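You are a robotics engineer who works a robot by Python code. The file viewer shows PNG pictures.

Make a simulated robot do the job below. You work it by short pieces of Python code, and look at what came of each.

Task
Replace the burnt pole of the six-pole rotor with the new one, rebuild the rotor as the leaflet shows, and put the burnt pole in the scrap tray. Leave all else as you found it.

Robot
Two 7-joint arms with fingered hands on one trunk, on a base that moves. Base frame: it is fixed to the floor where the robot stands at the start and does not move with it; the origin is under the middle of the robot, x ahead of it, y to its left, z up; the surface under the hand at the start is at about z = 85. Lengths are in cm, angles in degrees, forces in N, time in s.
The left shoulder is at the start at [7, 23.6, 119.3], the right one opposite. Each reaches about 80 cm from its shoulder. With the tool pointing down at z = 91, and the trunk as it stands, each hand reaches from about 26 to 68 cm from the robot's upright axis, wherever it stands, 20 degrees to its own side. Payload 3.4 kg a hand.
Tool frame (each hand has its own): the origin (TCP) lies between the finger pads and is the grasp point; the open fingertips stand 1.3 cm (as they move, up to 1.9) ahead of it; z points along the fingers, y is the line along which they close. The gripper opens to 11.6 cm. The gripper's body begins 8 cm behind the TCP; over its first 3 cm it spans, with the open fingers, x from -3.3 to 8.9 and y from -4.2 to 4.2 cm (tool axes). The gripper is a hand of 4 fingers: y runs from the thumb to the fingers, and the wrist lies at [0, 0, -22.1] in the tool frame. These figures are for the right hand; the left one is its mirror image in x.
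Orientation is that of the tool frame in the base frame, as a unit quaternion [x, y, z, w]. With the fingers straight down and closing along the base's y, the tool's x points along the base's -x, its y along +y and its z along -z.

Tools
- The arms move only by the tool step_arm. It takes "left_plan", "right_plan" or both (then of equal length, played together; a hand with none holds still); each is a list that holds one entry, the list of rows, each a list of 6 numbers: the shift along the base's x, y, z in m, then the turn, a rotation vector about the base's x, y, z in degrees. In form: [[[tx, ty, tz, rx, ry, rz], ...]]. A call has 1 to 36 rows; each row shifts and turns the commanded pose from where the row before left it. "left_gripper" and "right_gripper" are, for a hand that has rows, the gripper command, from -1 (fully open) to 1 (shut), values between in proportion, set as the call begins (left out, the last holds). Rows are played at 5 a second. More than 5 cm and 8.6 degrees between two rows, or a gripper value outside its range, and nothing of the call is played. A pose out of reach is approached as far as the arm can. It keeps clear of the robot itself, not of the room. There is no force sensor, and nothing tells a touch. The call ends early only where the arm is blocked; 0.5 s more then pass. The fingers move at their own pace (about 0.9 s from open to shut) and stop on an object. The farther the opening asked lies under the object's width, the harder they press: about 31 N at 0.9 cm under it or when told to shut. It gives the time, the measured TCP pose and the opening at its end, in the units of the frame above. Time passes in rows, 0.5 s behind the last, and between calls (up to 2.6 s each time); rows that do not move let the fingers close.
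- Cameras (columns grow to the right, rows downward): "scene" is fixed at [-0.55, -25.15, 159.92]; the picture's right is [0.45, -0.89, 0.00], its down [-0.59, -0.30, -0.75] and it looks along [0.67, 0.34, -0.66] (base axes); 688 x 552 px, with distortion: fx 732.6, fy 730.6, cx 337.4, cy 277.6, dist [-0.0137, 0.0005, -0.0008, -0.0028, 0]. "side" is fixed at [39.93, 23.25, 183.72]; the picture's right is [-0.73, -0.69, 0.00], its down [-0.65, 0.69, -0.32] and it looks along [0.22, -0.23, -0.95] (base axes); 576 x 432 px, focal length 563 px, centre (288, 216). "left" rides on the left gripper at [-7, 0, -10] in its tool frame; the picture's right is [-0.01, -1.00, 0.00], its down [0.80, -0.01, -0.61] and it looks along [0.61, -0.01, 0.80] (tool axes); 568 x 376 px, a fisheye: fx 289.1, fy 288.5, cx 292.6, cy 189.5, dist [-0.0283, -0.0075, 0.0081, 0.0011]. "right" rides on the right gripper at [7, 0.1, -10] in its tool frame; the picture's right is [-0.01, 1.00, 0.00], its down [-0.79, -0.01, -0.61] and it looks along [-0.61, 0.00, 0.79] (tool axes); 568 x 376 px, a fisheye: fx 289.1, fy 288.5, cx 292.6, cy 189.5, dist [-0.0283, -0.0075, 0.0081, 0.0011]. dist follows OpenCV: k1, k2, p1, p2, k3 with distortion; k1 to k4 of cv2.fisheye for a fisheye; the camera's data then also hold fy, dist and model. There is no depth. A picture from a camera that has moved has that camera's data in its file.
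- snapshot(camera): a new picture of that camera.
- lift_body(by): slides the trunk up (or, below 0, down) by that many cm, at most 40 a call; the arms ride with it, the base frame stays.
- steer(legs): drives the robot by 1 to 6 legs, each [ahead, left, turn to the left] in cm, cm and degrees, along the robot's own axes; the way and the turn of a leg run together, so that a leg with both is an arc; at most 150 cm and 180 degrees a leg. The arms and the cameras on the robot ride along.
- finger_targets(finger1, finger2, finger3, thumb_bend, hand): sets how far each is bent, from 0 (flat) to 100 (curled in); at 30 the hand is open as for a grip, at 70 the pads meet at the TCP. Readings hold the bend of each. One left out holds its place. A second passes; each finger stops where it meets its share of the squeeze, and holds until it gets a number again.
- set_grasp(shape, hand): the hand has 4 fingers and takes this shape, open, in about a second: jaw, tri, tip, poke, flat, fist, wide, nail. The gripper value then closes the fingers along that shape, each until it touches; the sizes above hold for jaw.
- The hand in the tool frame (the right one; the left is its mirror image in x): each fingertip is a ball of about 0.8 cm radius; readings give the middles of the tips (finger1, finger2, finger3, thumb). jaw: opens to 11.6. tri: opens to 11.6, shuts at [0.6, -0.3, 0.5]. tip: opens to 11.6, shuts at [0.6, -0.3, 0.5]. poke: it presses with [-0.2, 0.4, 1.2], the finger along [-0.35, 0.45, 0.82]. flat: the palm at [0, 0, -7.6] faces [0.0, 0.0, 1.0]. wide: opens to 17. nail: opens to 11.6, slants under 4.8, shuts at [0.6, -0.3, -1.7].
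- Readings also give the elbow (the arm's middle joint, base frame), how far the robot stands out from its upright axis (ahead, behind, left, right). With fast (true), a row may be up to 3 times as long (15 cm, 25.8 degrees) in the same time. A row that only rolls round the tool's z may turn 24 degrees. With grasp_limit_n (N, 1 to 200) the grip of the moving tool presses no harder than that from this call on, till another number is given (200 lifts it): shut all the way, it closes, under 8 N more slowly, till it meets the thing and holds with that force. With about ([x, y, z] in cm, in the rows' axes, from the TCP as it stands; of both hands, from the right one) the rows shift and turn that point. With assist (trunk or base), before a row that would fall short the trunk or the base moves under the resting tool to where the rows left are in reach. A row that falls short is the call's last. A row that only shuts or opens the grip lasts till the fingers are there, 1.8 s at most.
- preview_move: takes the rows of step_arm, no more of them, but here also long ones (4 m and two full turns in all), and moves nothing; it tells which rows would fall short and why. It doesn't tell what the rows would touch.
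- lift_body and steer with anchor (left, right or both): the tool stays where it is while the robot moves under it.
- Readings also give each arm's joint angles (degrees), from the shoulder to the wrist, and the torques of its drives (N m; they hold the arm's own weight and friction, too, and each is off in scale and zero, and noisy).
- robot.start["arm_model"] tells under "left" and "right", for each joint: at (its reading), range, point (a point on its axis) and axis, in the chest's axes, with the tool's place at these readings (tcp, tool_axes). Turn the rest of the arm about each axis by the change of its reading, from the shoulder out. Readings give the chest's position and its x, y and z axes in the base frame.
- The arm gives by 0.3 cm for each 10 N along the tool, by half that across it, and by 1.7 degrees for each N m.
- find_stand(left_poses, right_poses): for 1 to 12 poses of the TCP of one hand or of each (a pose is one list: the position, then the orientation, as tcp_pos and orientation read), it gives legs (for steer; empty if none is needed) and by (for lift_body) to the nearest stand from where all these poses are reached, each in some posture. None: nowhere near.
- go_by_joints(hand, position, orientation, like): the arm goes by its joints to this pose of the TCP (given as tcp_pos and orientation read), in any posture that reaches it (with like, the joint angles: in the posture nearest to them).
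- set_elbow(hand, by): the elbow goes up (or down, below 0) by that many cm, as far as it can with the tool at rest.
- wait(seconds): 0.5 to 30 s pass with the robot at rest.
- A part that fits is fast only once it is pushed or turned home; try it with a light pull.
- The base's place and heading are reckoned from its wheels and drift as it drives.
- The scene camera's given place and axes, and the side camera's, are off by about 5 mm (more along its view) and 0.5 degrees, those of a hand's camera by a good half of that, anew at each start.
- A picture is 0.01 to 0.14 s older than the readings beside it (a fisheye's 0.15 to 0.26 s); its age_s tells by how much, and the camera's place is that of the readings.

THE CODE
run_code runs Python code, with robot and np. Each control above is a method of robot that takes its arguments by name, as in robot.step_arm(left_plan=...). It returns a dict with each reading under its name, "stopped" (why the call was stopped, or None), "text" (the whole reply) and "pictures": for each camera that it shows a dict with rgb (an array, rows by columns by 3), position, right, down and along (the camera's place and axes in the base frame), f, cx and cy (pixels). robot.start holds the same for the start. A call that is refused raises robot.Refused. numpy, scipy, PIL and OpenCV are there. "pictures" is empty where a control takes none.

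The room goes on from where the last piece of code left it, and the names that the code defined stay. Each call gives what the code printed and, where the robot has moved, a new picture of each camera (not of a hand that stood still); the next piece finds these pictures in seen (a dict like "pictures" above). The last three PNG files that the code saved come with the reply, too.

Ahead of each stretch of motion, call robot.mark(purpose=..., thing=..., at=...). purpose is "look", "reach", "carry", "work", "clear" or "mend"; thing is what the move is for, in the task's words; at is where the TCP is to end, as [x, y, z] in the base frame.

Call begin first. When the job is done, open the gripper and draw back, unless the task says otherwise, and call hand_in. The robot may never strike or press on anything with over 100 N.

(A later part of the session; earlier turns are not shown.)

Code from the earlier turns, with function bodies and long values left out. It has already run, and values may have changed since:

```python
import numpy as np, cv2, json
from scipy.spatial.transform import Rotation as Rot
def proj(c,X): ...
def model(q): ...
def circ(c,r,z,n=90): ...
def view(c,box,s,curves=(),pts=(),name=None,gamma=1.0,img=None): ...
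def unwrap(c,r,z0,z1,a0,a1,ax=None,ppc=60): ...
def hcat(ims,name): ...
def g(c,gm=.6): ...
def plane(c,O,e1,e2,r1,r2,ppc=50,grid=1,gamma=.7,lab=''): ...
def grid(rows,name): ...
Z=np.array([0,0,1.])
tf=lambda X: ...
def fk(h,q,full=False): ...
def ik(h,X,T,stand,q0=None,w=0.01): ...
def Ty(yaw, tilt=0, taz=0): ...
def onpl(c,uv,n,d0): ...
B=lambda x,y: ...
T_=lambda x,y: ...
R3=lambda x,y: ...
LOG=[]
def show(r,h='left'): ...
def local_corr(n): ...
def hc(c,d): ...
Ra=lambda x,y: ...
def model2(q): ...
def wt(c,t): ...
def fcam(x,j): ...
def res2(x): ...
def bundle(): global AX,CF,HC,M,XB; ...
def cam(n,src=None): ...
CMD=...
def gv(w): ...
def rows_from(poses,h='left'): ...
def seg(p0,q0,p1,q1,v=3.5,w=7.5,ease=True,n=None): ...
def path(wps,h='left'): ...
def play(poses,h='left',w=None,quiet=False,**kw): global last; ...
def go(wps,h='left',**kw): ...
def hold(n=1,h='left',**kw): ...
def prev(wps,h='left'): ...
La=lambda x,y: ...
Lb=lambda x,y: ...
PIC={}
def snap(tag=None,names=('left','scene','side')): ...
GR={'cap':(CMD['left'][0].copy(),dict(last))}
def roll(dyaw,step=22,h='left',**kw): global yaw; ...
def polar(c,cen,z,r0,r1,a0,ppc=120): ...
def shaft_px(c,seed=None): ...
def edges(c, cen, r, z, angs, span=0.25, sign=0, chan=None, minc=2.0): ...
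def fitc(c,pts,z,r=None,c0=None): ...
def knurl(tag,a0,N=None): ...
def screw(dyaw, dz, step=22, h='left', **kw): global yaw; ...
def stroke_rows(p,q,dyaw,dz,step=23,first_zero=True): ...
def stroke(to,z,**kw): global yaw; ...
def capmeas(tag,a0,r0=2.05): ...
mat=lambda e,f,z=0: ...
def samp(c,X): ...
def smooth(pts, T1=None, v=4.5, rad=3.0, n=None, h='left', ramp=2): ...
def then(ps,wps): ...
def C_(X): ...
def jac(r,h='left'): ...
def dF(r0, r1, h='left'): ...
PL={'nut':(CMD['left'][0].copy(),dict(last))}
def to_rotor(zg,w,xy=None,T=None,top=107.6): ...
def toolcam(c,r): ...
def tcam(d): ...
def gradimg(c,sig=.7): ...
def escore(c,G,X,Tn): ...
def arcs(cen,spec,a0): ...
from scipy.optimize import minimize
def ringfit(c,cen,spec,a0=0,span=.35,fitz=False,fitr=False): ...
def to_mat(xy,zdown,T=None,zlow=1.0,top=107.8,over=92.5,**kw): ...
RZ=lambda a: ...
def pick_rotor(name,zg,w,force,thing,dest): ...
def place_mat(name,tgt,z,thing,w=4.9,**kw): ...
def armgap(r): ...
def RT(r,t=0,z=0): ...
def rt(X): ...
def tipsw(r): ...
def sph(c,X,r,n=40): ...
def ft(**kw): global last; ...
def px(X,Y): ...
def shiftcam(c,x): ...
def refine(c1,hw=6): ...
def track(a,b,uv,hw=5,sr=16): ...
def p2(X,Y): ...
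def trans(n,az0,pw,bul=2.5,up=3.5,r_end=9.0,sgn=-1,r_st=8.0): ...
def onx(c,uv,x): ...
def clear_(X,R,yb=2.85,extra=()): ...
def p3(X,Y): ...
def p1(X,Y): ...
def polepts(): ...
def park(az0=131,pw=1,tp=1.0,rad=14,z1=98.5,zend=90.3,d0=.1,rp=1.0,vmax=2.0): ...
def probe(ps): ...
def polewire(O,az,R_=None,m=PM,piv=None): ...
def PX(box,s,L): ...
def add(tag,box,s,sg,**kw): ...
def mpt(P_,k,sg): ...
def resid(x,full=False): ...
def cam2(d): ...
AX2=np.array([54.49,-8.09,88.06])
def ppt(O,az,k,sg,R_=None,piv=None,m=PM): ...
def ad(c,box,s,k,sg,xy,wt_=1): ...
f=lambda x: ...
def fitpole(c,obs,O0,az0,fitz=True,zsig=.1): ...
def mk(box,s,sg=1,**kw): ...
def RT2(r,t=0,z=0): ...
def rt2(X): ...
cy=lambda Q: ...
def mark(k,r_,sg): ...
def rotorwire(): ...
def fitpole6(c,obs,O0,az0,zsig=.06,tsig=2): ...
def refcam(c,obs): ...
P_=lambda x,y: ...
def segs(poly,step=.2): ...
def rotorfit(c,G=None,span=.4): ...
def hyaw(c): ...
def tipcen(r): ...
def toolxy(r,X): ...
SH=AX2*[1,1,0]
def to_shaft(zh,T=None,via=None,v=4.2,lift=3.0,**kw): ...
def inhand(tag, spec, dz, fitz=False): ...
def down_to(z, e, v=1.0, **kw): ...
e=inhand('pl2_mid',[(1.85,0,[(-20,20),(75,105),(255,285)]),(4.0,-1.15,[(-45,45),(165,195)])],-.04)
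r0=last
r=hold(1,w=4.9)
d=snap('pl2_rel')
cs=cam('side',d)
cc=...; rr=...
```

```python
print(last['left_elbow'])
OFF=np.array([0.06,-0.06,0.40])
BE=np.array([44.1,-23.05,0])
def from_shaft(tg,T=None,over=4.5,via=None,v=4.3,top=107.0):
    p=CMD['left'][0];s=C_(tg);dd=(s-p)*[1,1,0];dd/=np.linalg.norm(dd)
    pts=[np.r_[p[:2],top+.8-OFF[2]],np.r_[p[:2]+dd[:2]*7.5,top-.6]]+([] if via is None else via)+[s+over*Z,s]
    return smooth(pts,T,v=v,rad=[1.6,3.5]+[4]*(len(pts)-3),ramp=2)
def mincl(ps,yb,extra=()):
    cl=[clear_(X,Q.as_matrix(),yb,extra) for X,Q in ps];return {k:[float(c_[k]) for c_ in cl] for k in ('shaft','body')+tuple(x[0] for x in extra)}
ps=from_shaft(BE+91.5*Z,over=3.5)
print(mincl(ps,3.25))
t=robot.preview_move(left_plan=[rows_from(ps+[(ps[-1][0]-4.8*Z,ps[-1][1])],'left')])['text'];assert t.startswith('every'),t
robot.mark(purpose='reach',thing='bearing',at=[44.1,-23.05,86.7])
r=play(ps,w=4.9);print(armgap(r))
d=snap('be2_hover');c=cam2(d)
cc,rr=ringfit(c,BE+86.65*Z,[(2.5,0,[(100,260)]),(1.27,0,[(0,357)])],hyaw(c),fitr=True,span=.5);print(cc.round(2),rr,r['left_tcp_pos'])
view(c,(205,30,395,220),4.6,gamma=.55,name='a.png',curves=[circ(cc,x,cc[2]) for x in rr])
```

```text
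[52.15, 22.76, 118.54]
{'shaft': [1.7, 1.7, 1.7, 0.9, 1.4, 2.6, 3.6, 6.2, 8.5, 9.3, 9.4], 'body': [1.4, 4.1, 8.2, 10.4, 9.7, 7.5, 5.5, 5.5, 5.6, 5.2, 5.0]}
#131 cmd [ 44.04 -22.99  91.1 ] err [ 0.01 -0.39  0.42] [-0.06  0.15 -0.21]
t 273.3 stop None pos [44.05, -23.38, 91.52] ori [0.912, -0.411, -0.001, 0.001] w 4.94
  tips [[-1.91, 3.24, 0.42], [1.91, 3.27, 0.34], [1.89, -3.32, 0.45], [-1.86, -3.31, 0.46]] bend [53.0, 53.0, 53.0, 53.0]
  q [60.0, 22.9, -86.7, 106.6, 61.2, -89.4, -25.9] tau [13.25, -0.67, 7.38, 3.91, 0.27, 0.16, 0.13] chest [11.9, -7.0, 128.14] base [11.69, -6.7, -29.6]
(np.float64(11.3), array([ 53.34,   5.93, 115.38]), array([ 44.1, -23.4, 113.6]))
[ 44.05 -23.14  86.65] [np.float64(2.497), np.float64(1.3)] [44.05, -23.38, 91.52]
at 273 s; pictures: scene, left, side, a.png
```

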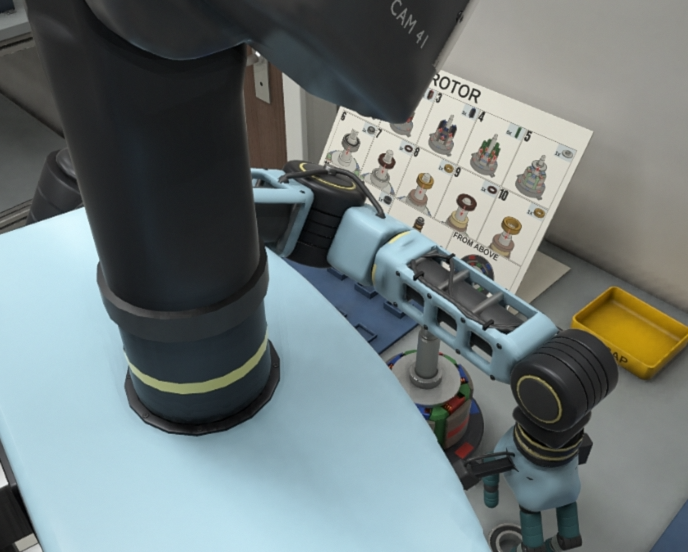

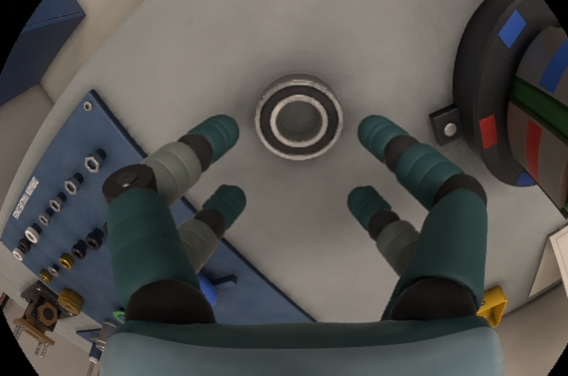

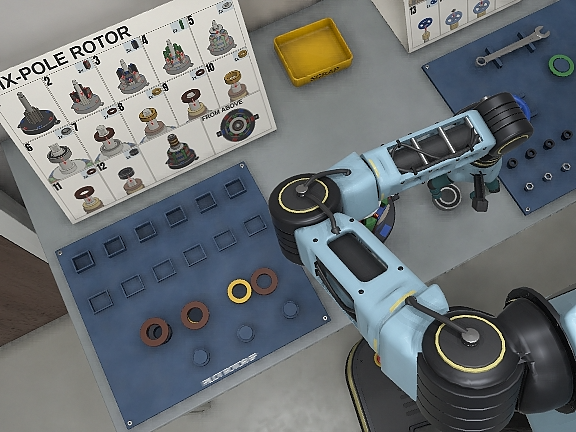

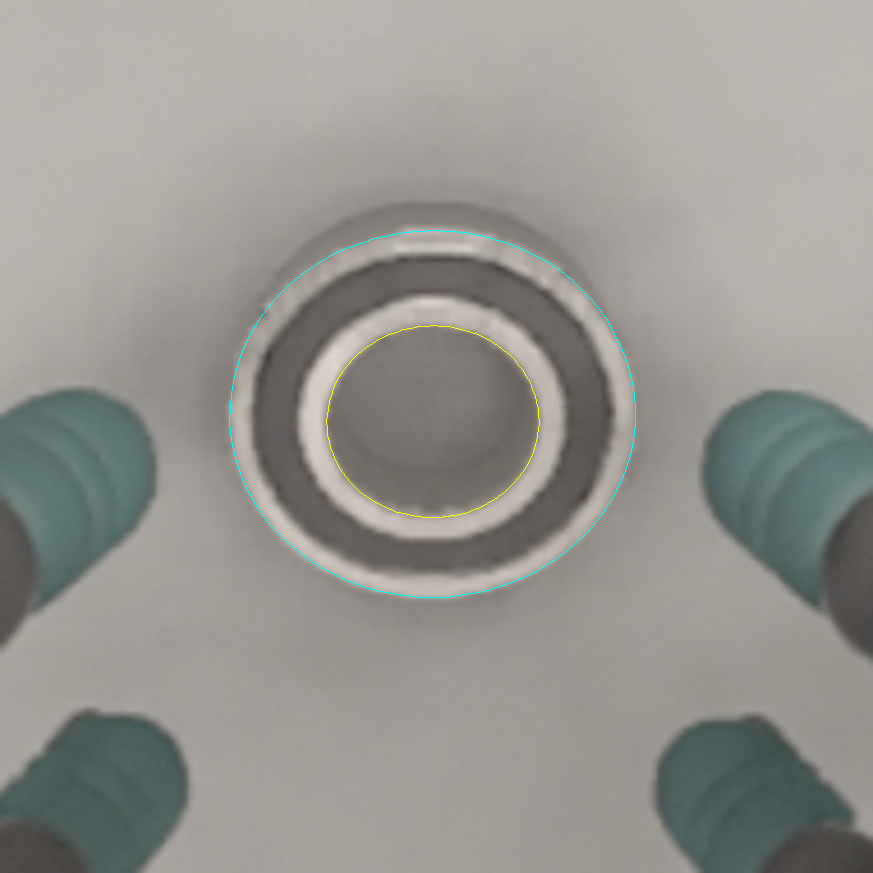

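```python
BSPEC=[(2.21,0,[(0,357)]),(1.64,0,[(0,357)])]
cc,rr=ringfit(c,cc,BSPEC,hyaw(c),fitr=True);print(cc.round(2),rr);BSPEC=[(rr[0],0,[(0,357)]),(rr[1],0,[(0,357)])]
e=(cc-last['left_tcp_pos'])*[1,1,0]
r=down_to(86.72,e,v=1.9);print(armgap(r))
r0=last;r=hold(1,w=0,grasp_limit_n=18);GR['be2']=(CMD['left'][0].copy(),dict(last));print(dF(r0,r),tipcen(r).round(2))
d=snap('be2_grip',('left',));view(cam2(d),(205,55,395,235),4.2,gamma=.6,name='c.png')
tc=tipcen(r);assert abs(tc[2]-3.12)<.12 and np.abs(tc[:2]).max()<.25
robot.mark(purpose='carry',thing='bearing',at=[54.5,-8.1,98.5])
r=to_shaft(107.1,lift=11)
snap('be2_over')
e=inhand('be2_over',BSPEC,-.05,fitz=True)
view(cam('scene',PIC['be2_over']),(375,260,495,380),7,gamma=.7,name='b.png')
```

```text
[ 44.04 -23.14  86.65] [np.float64(2.218), np.float64(1.638)]
#132 cmd [ 44.03 -22.75  86.3 ] err [-0.09 -0.12  0.26] [-0.06  0.15 -0.36]
t 274.5 stop None pos [43.94, -22.87, 86.56] ori [0.911, -0.412, -0.001, 0.001] w 4.94
  tips [[-1.91, 3.24, 0.42], [1.91, 3.27, 0.34], [1.89, -3.32, 0.45], [-1.86, -3.31, 0.46]] bend [53.0, 53.0, 53.0, 53.0]
  q [57.0, 22.5, -91.1, 102.0, 57.2, -83.2, -27.2] tau [12.52, -1.22, 6.82, 4.23, 0.34, 0.08, 0.13] chest [11.9, -7.0, 128.14] base [11.69, -6.7, -29.6]
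dF [-0.9  0.4 -0.6]
(np.float64(9.0), array([ 52.55,   6.19, 113.72]), array([ 44. , -22.8, 108.7]))
#133 cmd [ 44.03 -22.75  86.3 ] err [-0.08 -0.13  0.25] [-0.16  0.2  -0.21]
t 276.2 stop None pos [43.95, -22.88, 86.55] ori [0.912, -0.411, -0.001, 0.002] w 3.55
  tips [[-1.89, 2.46, 0.44], [1.94, 2.61, 0.37], [1.91, -2.5, 0.38], [-1.92, -2.38, 0.43]] bend [59.0, 58.0, 58.0, 58.0]
  q [57.0, 22.6, -91.1, 102.0, 57.1, -83.1, -27.1] tau [13.2, -0.96, 7.18, 4.35, 0.39, 0.05, 0.16] chest [11.91, -7.0, 128.14] base [11.69, -6.7, -29.6]
[0.3 0.3 1.5] [0.09 0.05 3.13]
#134 cmd [ 54.43  -8.03 106.7 ] err [ 0.12 -0.08  0.38] [-0.37  0.29 -0.36]
t 278.9 stop None pos [54.55, -8.11, 107.08] ori [0.911, -0.412, -0.001, 0.004] w 3.47
  tips [[-1.89, 2.46, 0.44], [1.88, 2.57, 0.42], [1.91, -2.5, 0.38], [-2.01, -2.25, 0.28]] bend [59.0, 58.0, 58.0, 58.0]
  q [69.8, 59.8, -66.0, 127.3, 85.9, -100.7, -43.9] tau [12.44, 1.16, 7.12, 1.16, 0.28, -0.1, -0.02] chest [12.03, -7.04, 128.16] base [11.69, -6.7, -29.6]
axis [54.77 -7.84  0.  ] ring(cam) [ 54.65  -8.25 107.06] ring(tips) [ 54.57  -8.24 106.58] top dz -0.02
shift needed [ 0.15  0.41 -0.  ]
at 279 s; pictures: scene, left, side, c.png, a.png, b.png
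```

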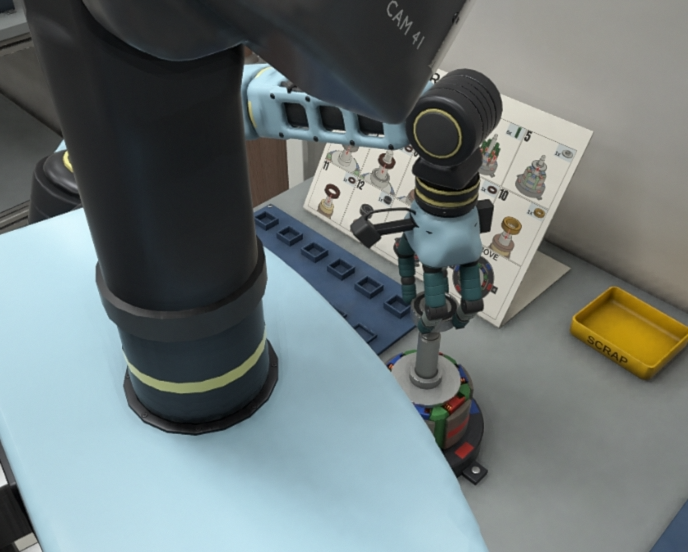

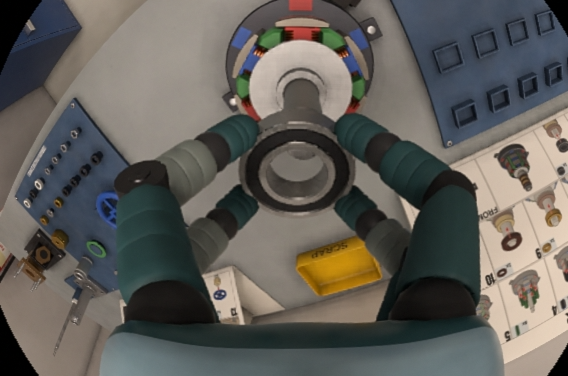

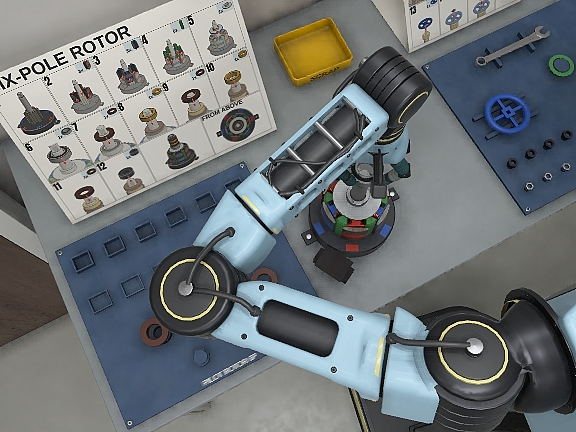

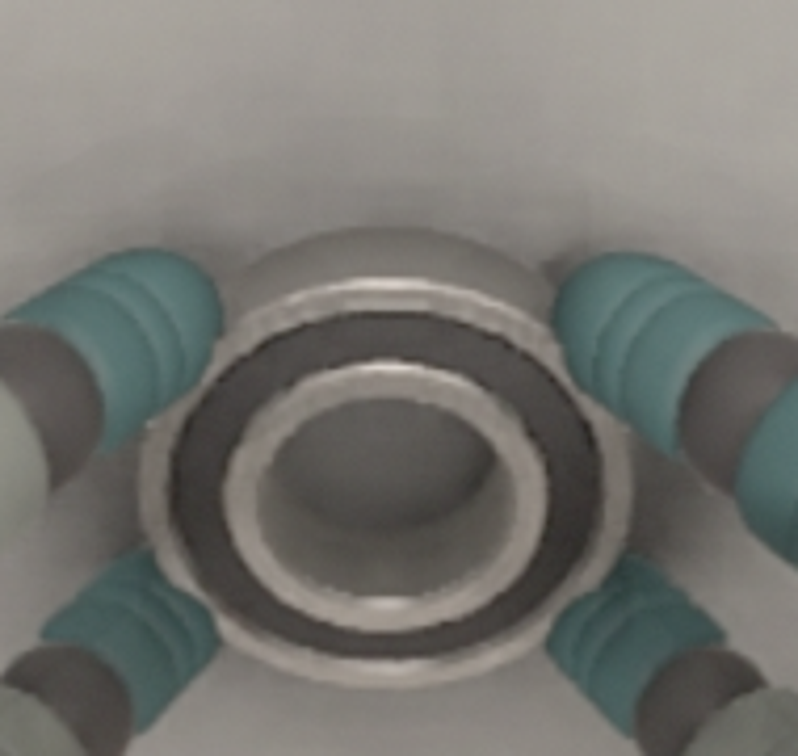

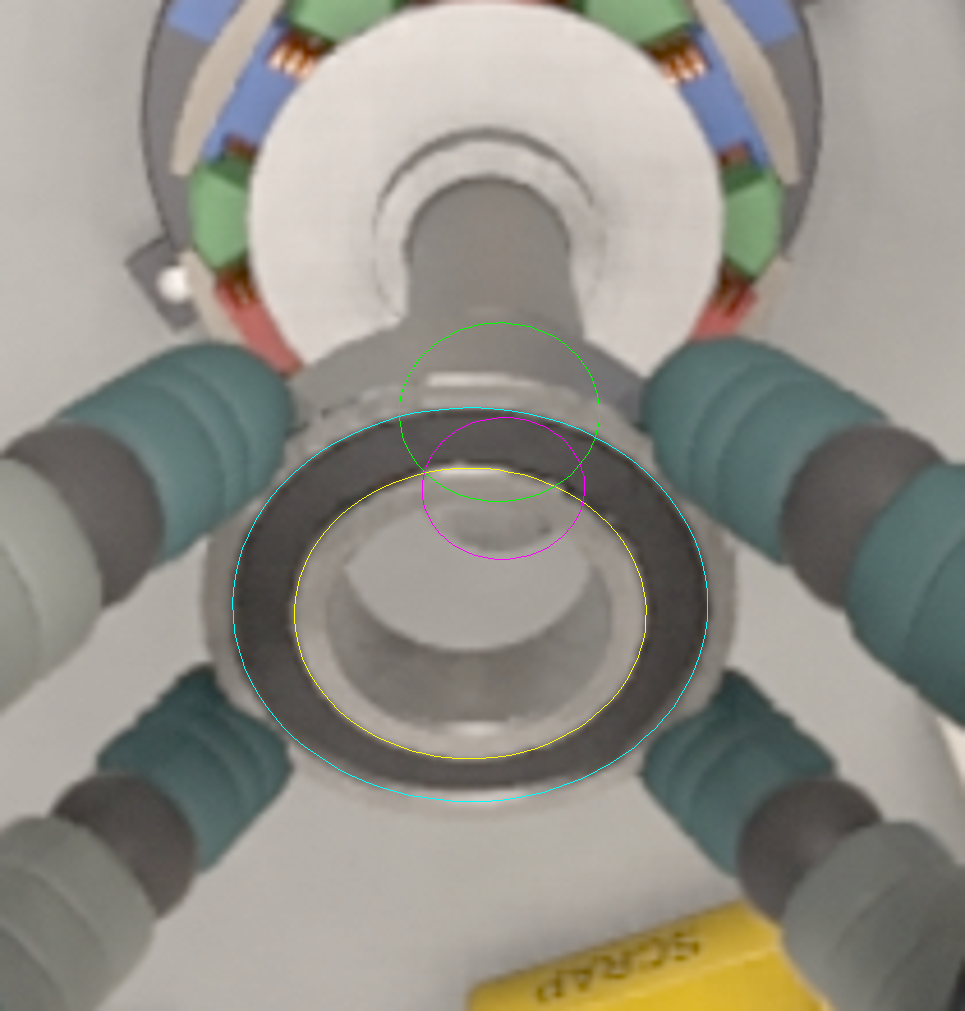

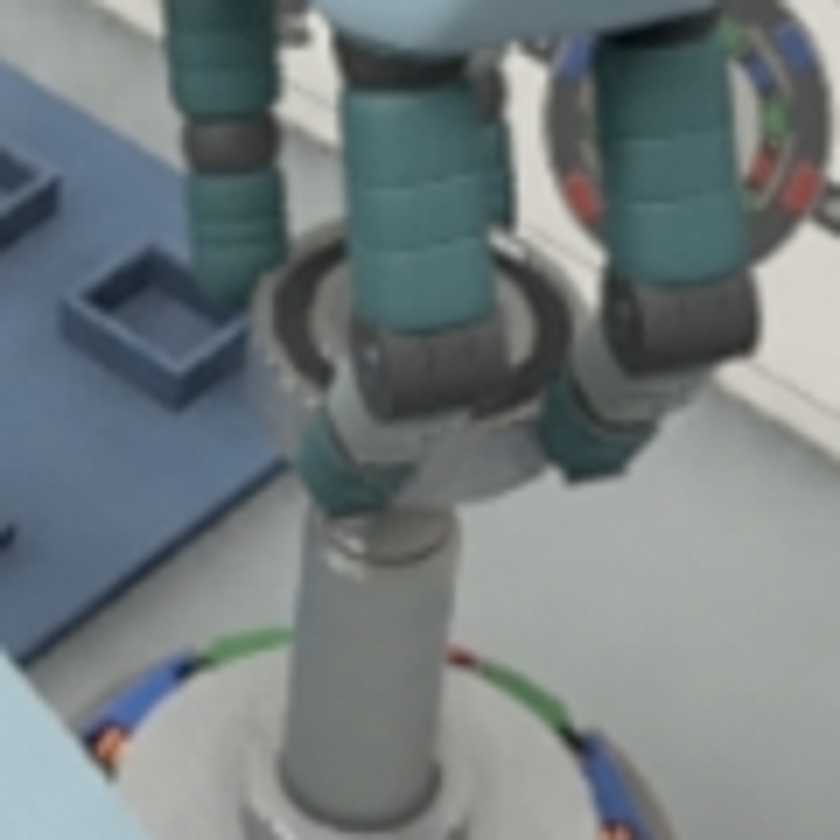

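```python
snap('be2_over')
e=inhand('be2_over',BSPEC,-.05,fitz=True)
print(PIC['be2_over']['left']['position'])
```

```text
axis [54.77 -7.84  0.  ] ring(cam) [ 54.65  -8.25 107.06] ring(tips) [ 54.57  -8.24 106.58] top dz -0.02
shift needed [ 0.15  0.4  -0.  ]
[ 49.99  -2.94 116.99]
at 279 s; pictures: a.png
```

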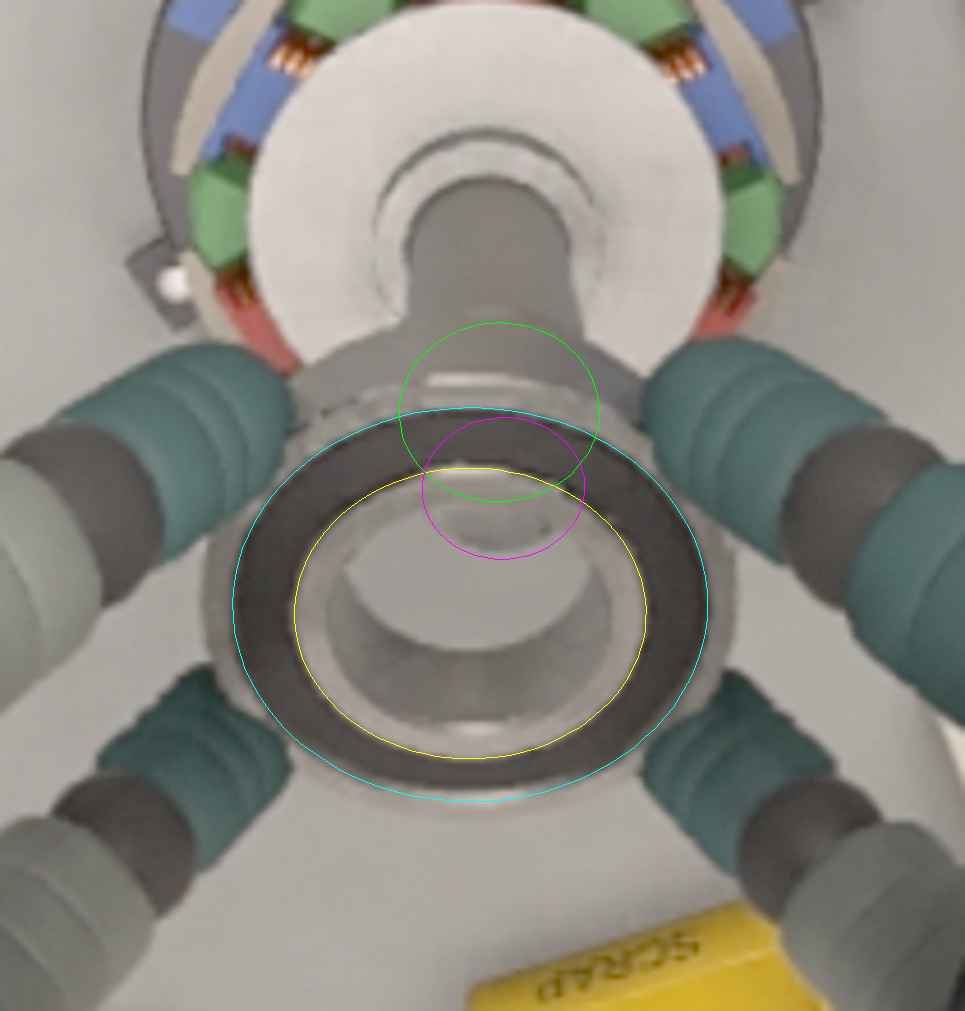

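```python
p=CMD['left'][0].copy();q=CMD['left'][1];p1_=p+.75*e
r0=last;r=play([(p1_-.1*Z,q),(p1_-.35*Z,q),(p1_-.9*Z,q),(p1_-1.4*Z,q)]);print(dF(r0,r))
snap('be2_mid')
e=inhand('be2_mid',BSPEC,-.02)
```

```text
#135 cmd [ 54.54  -7.73 105.3 ] err [ 0.12 -0.06  0.4 ] [-0.22  0.35 -0.21]
t 280.2 stop None pos [54.66, -7.79, 105.7] ori [0.912, -0.411, -0.002, 0.003] w 3.48
  tips [[-1.89, 2.46, 0.44], [1.88, 2.57, 0.42], [1.91, -2.5, 0.38], [-1.88, -2.29, 0.46]] bend [59.0, 58.0, 59.0, 58.0]
  q [68.1, 60.7, -67.0, 127.6, 84.0, -99.1, -44.6] tau [12.34, 0.75, 7.89, 1.41, 0.35, 0.08, 0.09] chest [12.03, -7.06, 128.16] base [11.69, -6.7, -29.6]
[-0.5 -0.8  1.3]
axis [54.63 -8.1   0.  ] ring(cam) [ 54.84  -7.98 105.68] ring(tips) [ 54.68  -7.91 105.2 ] top dz -0.02
shift needed [-0.14 -0.15 -0.  ]
at 280 s; pictures: scene, left, side, a.png
```

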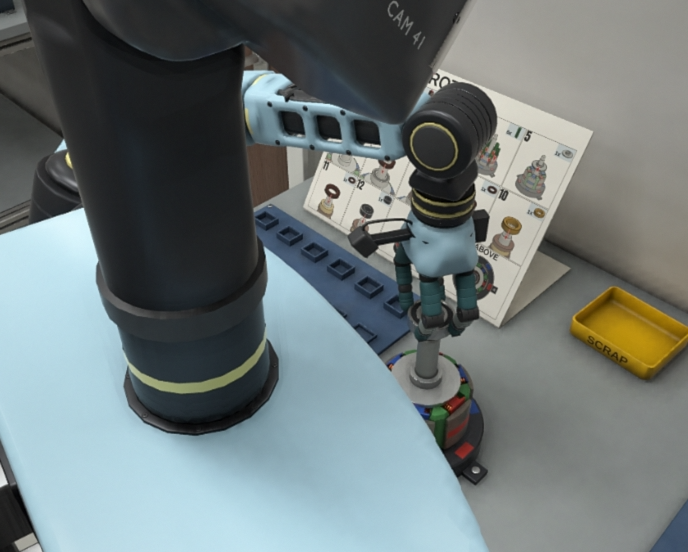

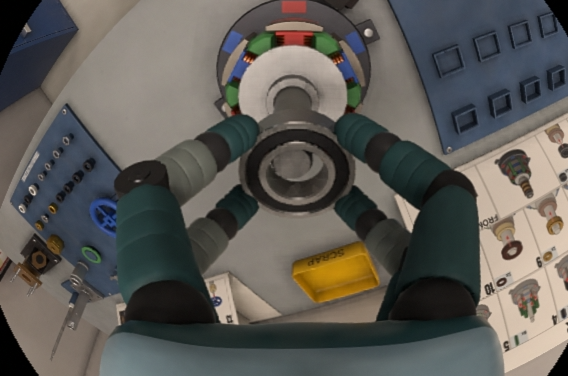

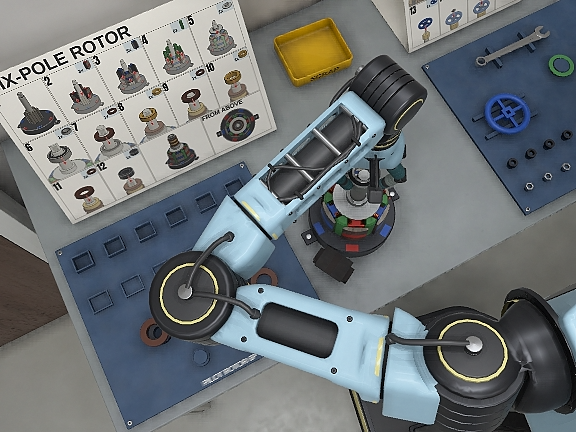

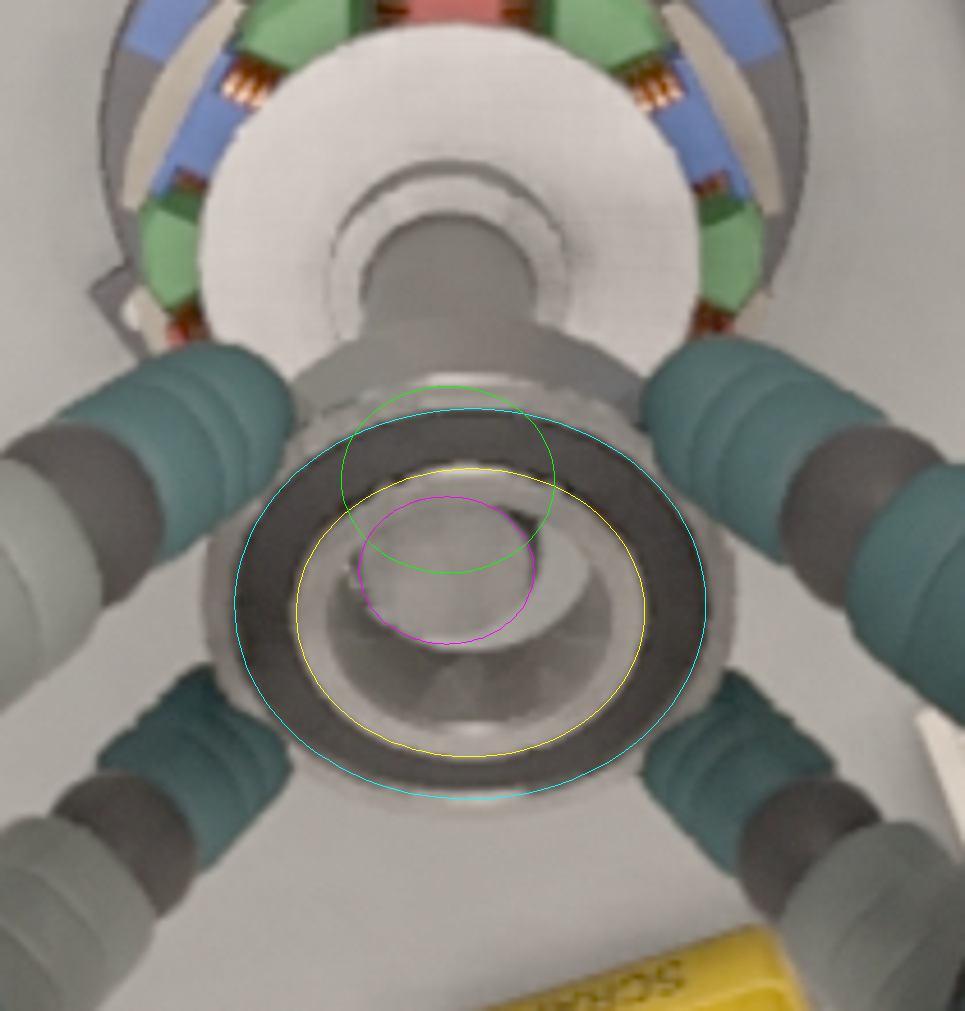

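```python
def slide(z,e,zslow=103.6,v0=.7,v1=1.7,**kw):
    p=CMD['left'][0]+e;q=CMD['left'][1];off=last['left_tcp_pos'][2]-CMD['left'][0][2];zs=[last['left_tcp_pos'][2]-.15]
    while zs[-1]-z>1e-6:
        rem=zs[-1]-z;st=v0 if zs[-1]>zslow else v1
        st=min(st,max(.35,rem*.6)) if rem>.45 else rem
        zs.append(zs[-1]-st)
    r0=last;r=play([(np.r_[p[:2],x-off],q) for x in zs],**kw);print('rows',len(zs),'dF',dF(r0,r));return r
r=slide(98.42,np.array([-.18,-.13,0]))
d=snap('be2_down')
e=inhand('be2_down',[(BSPEC[0][0],0,[(-140,140)]),(BSPEC[1][0],0,[(-120,120)])],-.02,fitz=True)
hcat([view(cam('scene',PIC[x]),(375,320,485,450),7,gamma=.7) for x in('be_grip','be2_down')],'b.png')
```

```text
#136 cmd [54.36 -7.86 98.02] err [ 0.07 -0.04  0.3 ] [-0.27  0.25 -0.21]
t 282.7 stop None pos [54.43, -7.9, 98.32] ori [0.912, -0.411, -0.001, 0.003] w 3.48
  tips [[-1.89, 2.46, 0.44], [1.88, 2.57, 0.42], [1.91, -2.5, 0.38], [-1.88, -2.29, 0.46]] bend [59.0, 58.0, 59.0, 58.0]
  q [59.9, 60.4, -72.7, 125.7, 73.0, -90.6, -46.0] tau [11.26, 1.05, 7.42, 2.88, 0.37, 0.05, 0.08] chest [12.02, -7.06, 128.16] base [11.69, -6.7, -29.6]
rows 9 dF [-0.9  0.3 -1.1]
axis [54.47 -8.13  0.  ] ring(cam) [54.47 -7.99 98.52] ring(tips) [54.45 -8.02 97.82] top dz 0.20
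shift needed [ 0.01 -0.12 -0.  ]
at 283 s; pictures: scene, left, side, a.png, b.png
```

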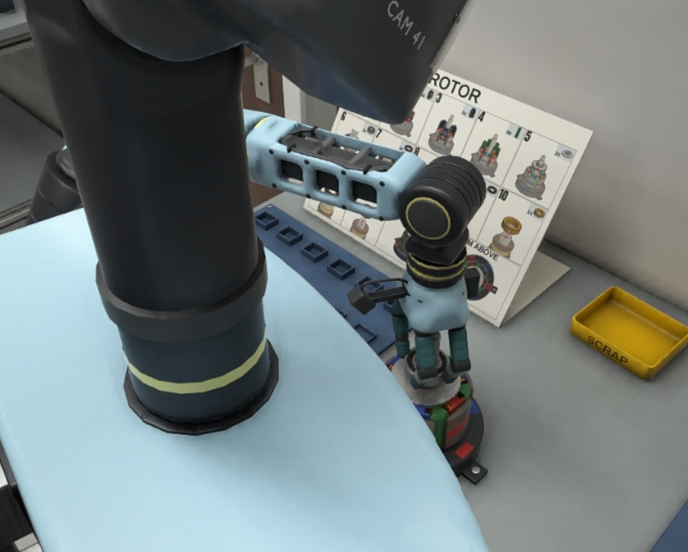

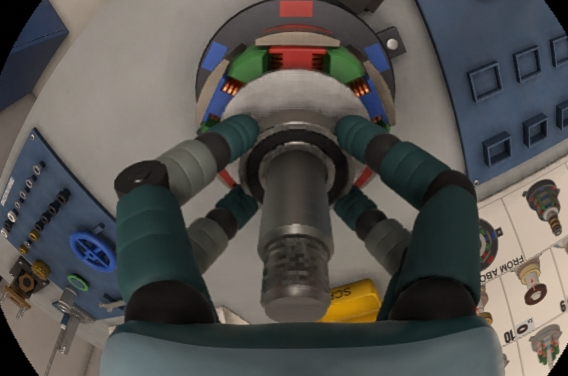

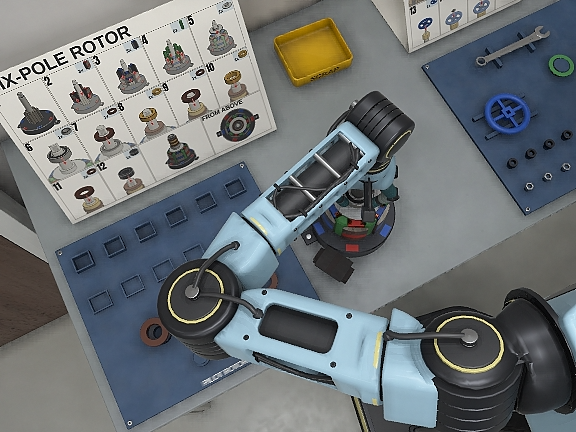

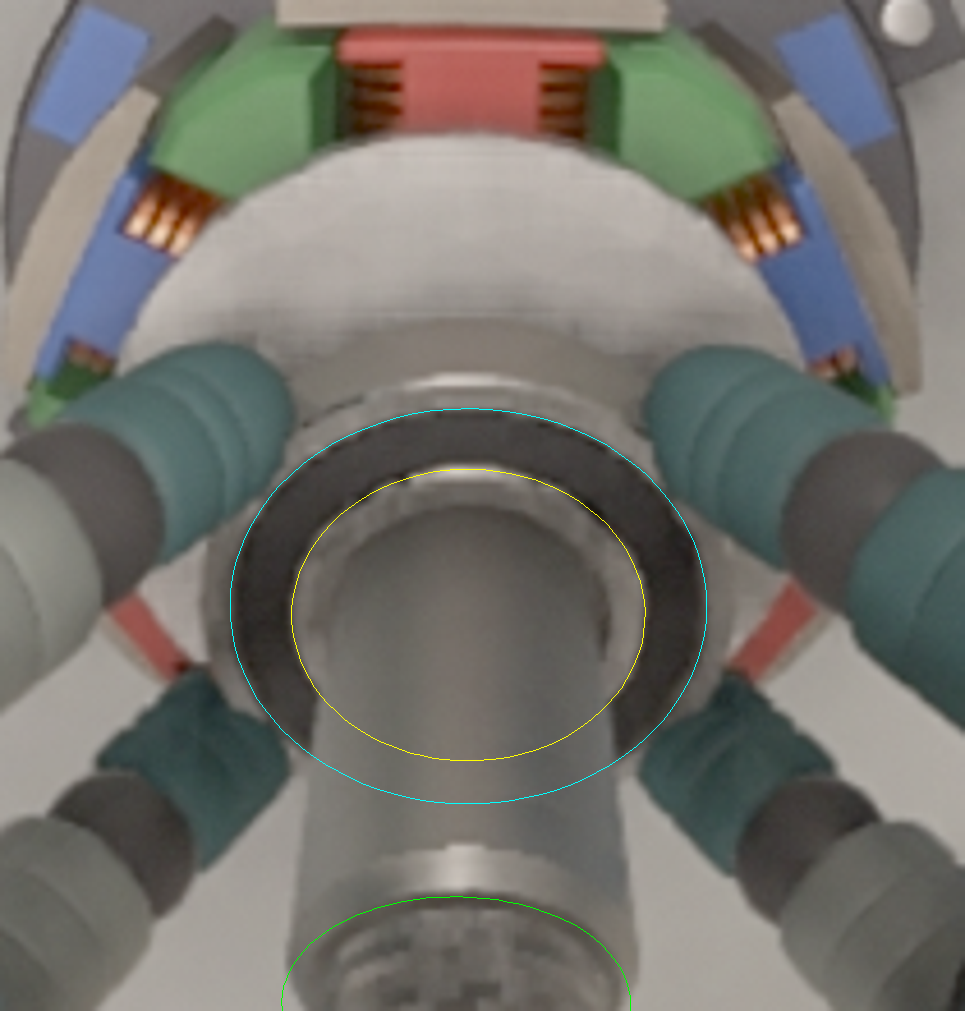

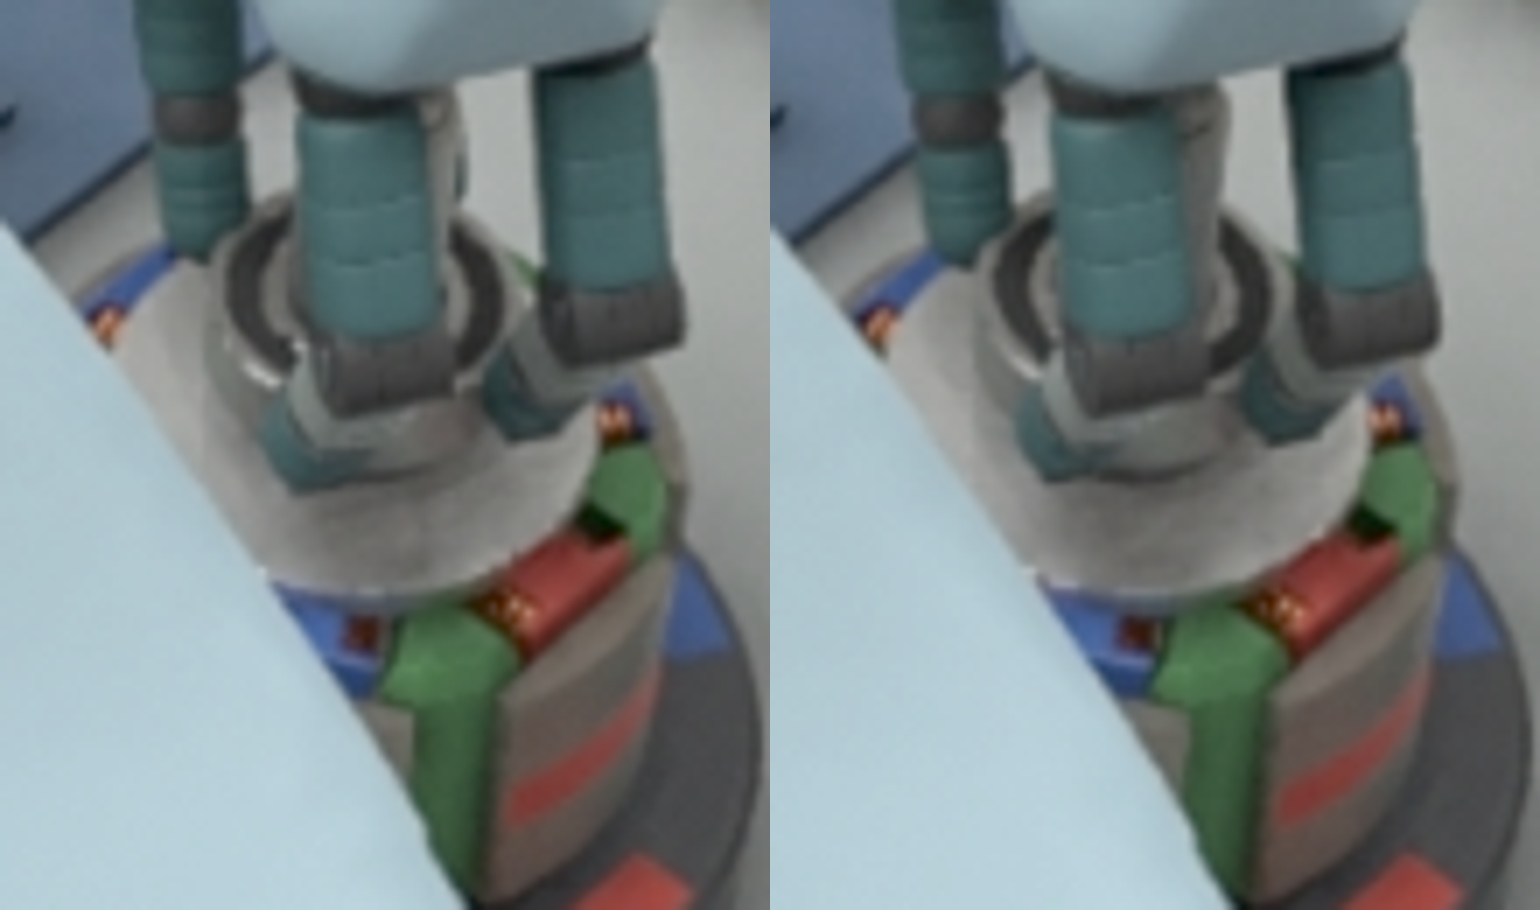

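```python
robot.mark(purpose='clear',thing='bearing',at=[54.5,-8.1,106.8])
r0=last;r=hold(1,w=4.5);print(dF(r0,r))
d=snap('be2_rel')
hcat([view(cam2(PIC[x]),(195,30,405,250),3.8,gamma=.55) for x in('be_pre','be2_rel')],'a.png')
FULL=[(0,357)]
G0={'b1':((57.5,10.5,86.68),2.3),'s1':((59.09,15.82,87.08),2.04),'b2':((61.5,24.0,87.88),2.3),'b3':((63.9,30.9,87.95),2.3)}
ims=[]
for k,(X,ro) in G0.items():
    for t,cf in[('now0',lambda d:cam('side',d)),('np_over',cam2),('np_in3',cam2),('np_hover',cam2),('pl2_over',lambda d:cam('side',d))]:
        c=cf(PIC[t]);uv=proj(c,np.array(X))[0]
        if not(15<uv[0]<553 and 15<uv[1]<360):continue
        cc,rr=ringfit(c,X,[(ro,0,FULL),(1.28,0,FULL)],0,fitr=True,span=.6);print(k,t,cc.round(2),rr)
c=cam2(PIC['np_hover']);view(c,(400,0,568,100),8,gamma=.55,name='b.png')
```

```text
#137 cmd [54.36 -7.86 98.02] err [ 0.04 -0.03  0.32] [-0.27  0.25 -0.21]
t 284.1 stop None pos [54.4, -7.89, 98.34] ori [0.912, -0.411, -0.001, 0.003] w 4.46
  tips [[-1.88, 3.01, 0.44], [1.88, 2.92, 0.51], [1.77, -2.97, 0.46], [-1.73, -3.19, 0.53]] bend [55.0, 55.0, 55.0, 54.0]
  q [59.9, 60.4, -72.7, 125.7, 73.1, -90.7, -46.0] tau [11.67, 2.18, 7.19, 2.25, 0.4, 0.04, 0.05] chest [12.01, -7.06, 128.16] base [11.69, -6.7, -29.6]
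[ 0.8  0.5 -0.4]
b1 now0 [57.16 11.65 86.68] [np.float64(2.276), np.float64(1.402)]
b1 np_over [56.95 11.29 86.68] [np.float64(2.471), np.float64(1.113)]
b1 np_in3 [56.99 11.35 86.68] [np.float64(2.494), np.float64(1.074)]
b1 pl2_over [56.88 11.4  86.68] [np.float64(2.242), np.float64(0.996)]
s1 now0 [58.92 15.9  87.08] [np.float64(2.026), np.float64(1.357)]
s1 np_over [58.85 15.65 87.08] [np.float64(2.073), np.float64(1.284)]
s1 np_in3 [58.9  15.77 87.08] [np.float64(2.077), np.float64(1.274)]
s1 pl2_over [59.73 16.44 87.08] [np.float64(2.005), np.float64(1.313)]
b2 now0 [61.33 24.   87.88] [np.float64(2.343), np.float64(1.284)]
b2 pl2_over [61.9  24.44 87.88] [np.float64(2.329), np.float64(1.238)]
b3 now0 [64.16 30.67 87.95] [np.float64(2.345), np.float64(1.345)]
b3 np_hover [64.34 30.67 87.95] [np.float64(2.37), np.float64(1.288)]
b3 pl2_over [64.15 30.67 87.95] [np.float64(2.342), np.float64(1.352)]
at 284 s; pictures: scene, left, side, a.png, b.png
```

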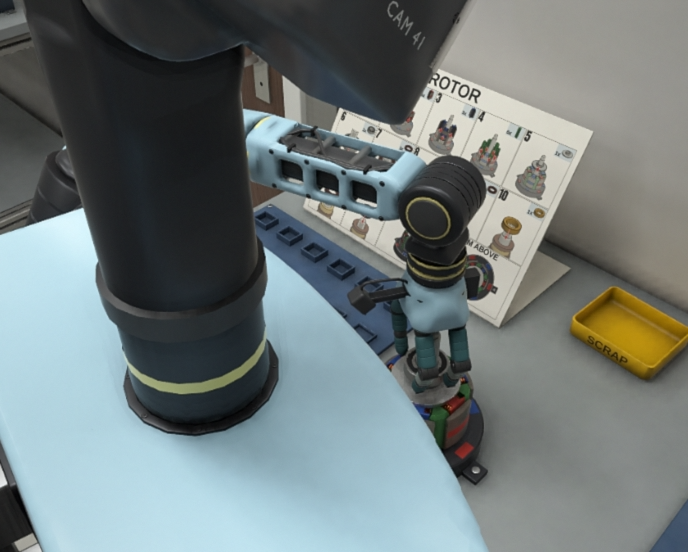

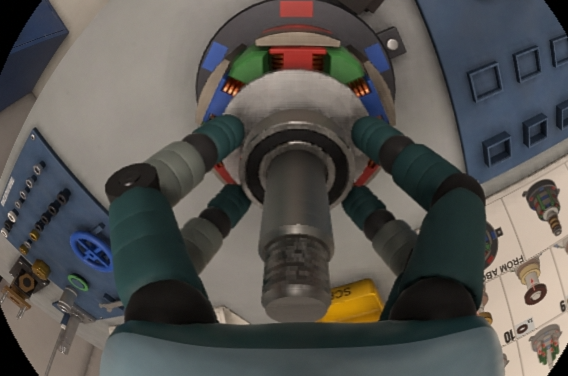

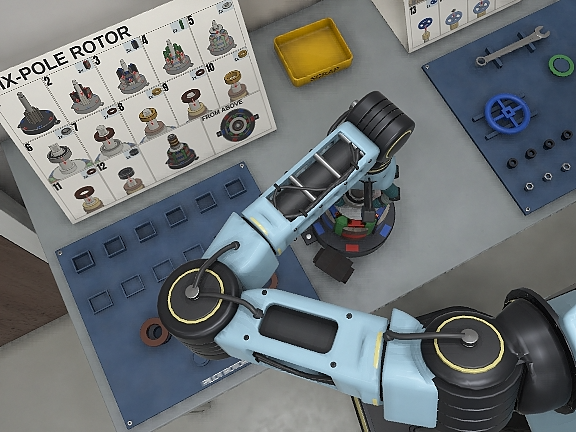

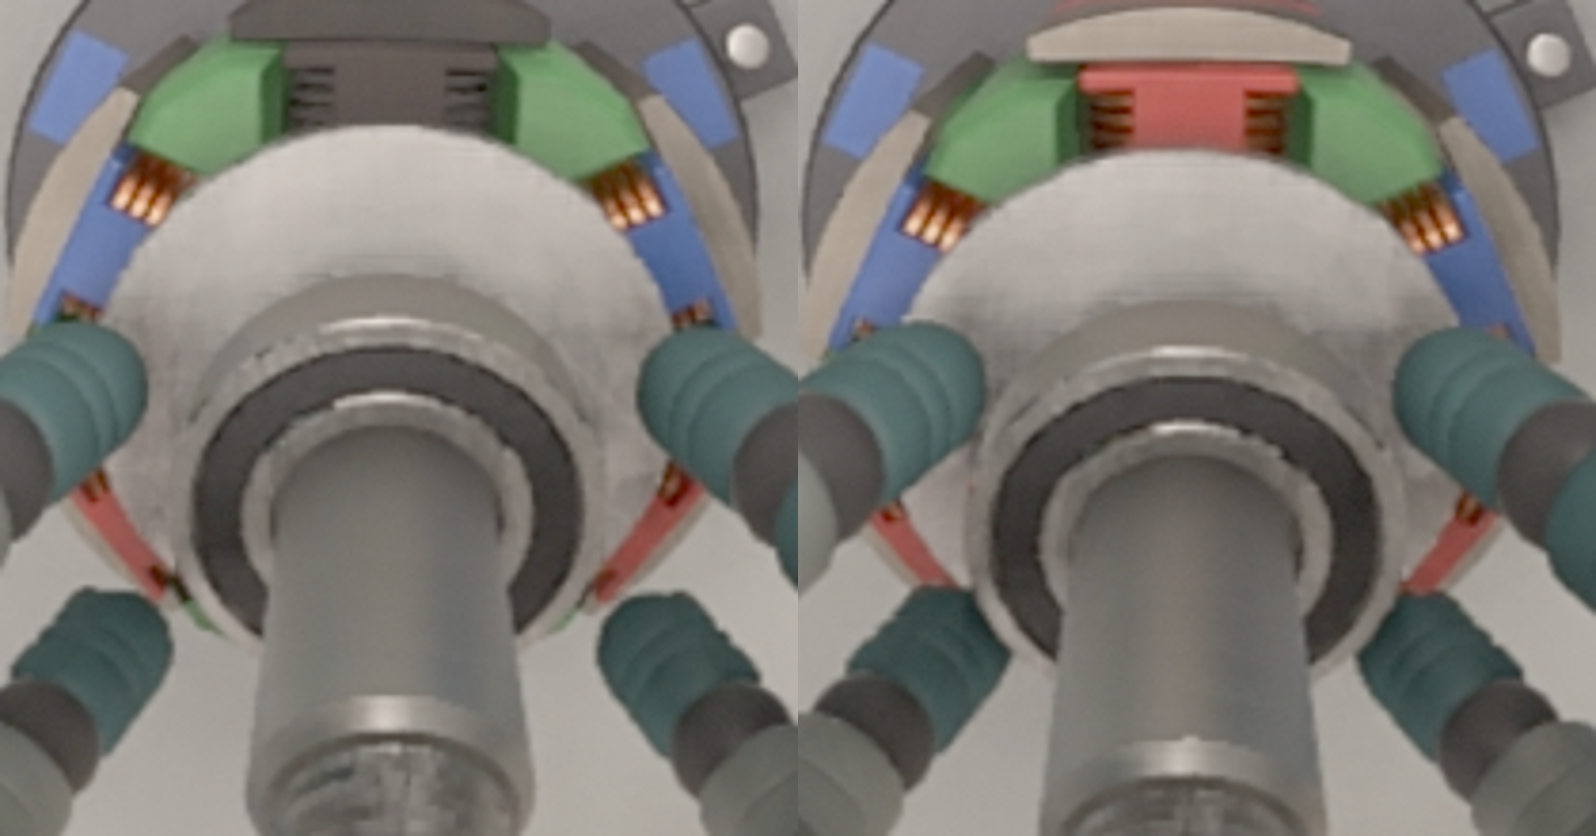

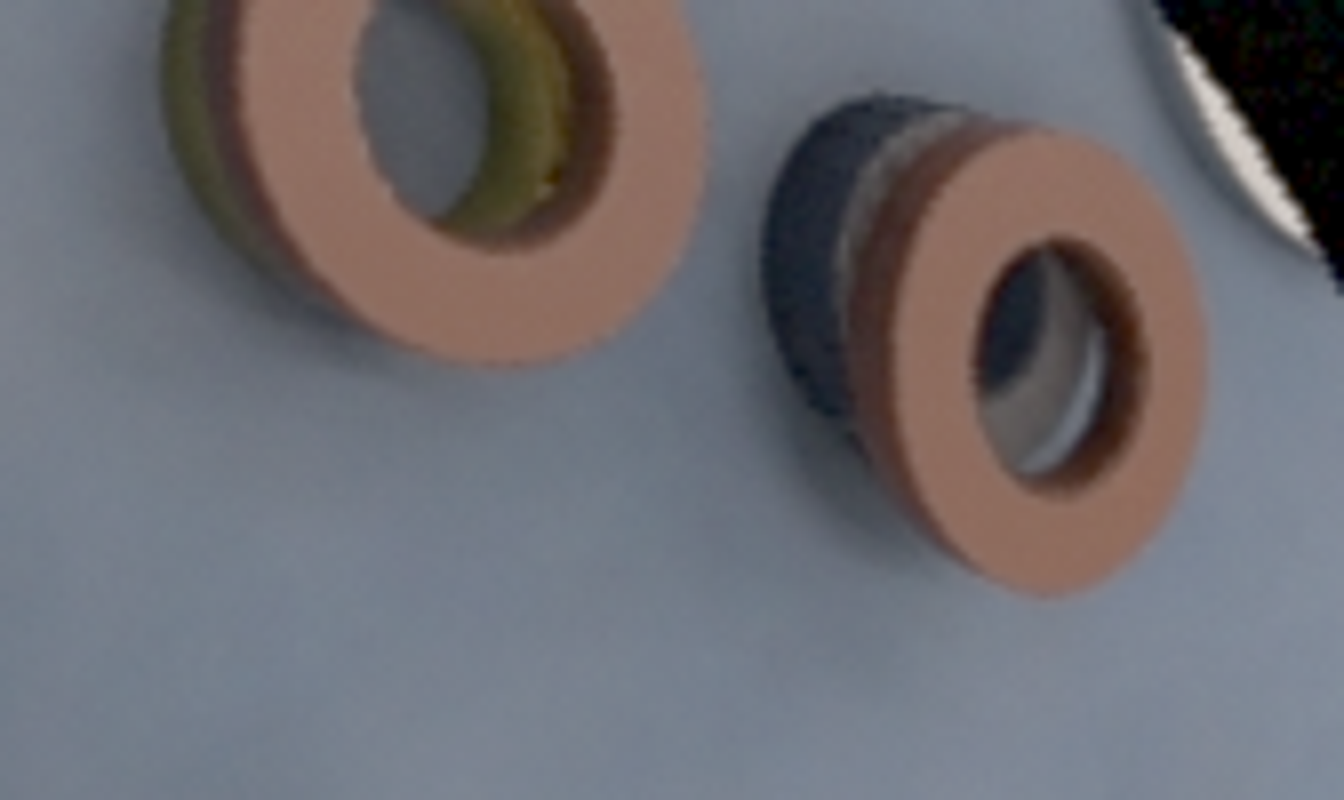

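```python
B1=np.array([57.1,11.55,0]);S1=np.array([58.92,15.85,0]);MT=85.88
ims=[]
for t,box,s in[('bp_h3',(0,270,100,370),7.5),('bp_hover',(450,5,555,90),8)]:
    c=cam2(PIC[t]);ims.append(view(c,box,s,gamma=.5,curves=[circ(B1,2.32,MT+.75),circ(B1,2.32,MT),circ(B1,1.28,MT+.75),circ(S1,2.05,MT+1.2),circ(S1,2.05,MT)]))
hcat(ims,'a.png')
obs=[]
views=[cam2(PIC[t]) for t in('bp_h0','bp_h1','bp_h3','bp_hover','bp_pre','bp_pre2','np_in3','np_in1','np_rel')]
GG=[gradimg(c) for c in views]
def sc(x,ro):
    tot=0
    for c,G in zip(views,GG):
        X,T=arcs(np.array(x[:3]),[(ro,0,FULL),(1.28,0,FULL)],0);uv=proj(c,X);m=(uv[:,0]>3)&(uv[:,0]<564)&(uv[:,1]>3)&(uv[:,1]<372)
        if m.sum()>20:tot+=escore(c,G,X[m],T[m]).mean()
    return -tot
for nm,X,ro in[('b1',B1+(MT+.75)*Z,2.32),('s1',S1+(MT+1.2)*Z,2.05)]:
    b=min((sc(X+[a,b_,c_],ro),a,b_,c_) for a in(-.15,0,.15) for b_ in(-.15,0,.15) for c_ in(-.2,0,.2))
    x0=X+b[1:];s=minimize(sc,x0,args=(ro,),method='Nelder-Mead',options=dict(initial_simplex=np.vstack([x0,x0+.05*np.eye(3)]),xatol=5e-3));print(nm,s.x.round(2))
```

```text
b1 [57.24 11.63 86.59]
s1 [58.97 15.9  87.07]
at 284 s; pictures: a.png
```

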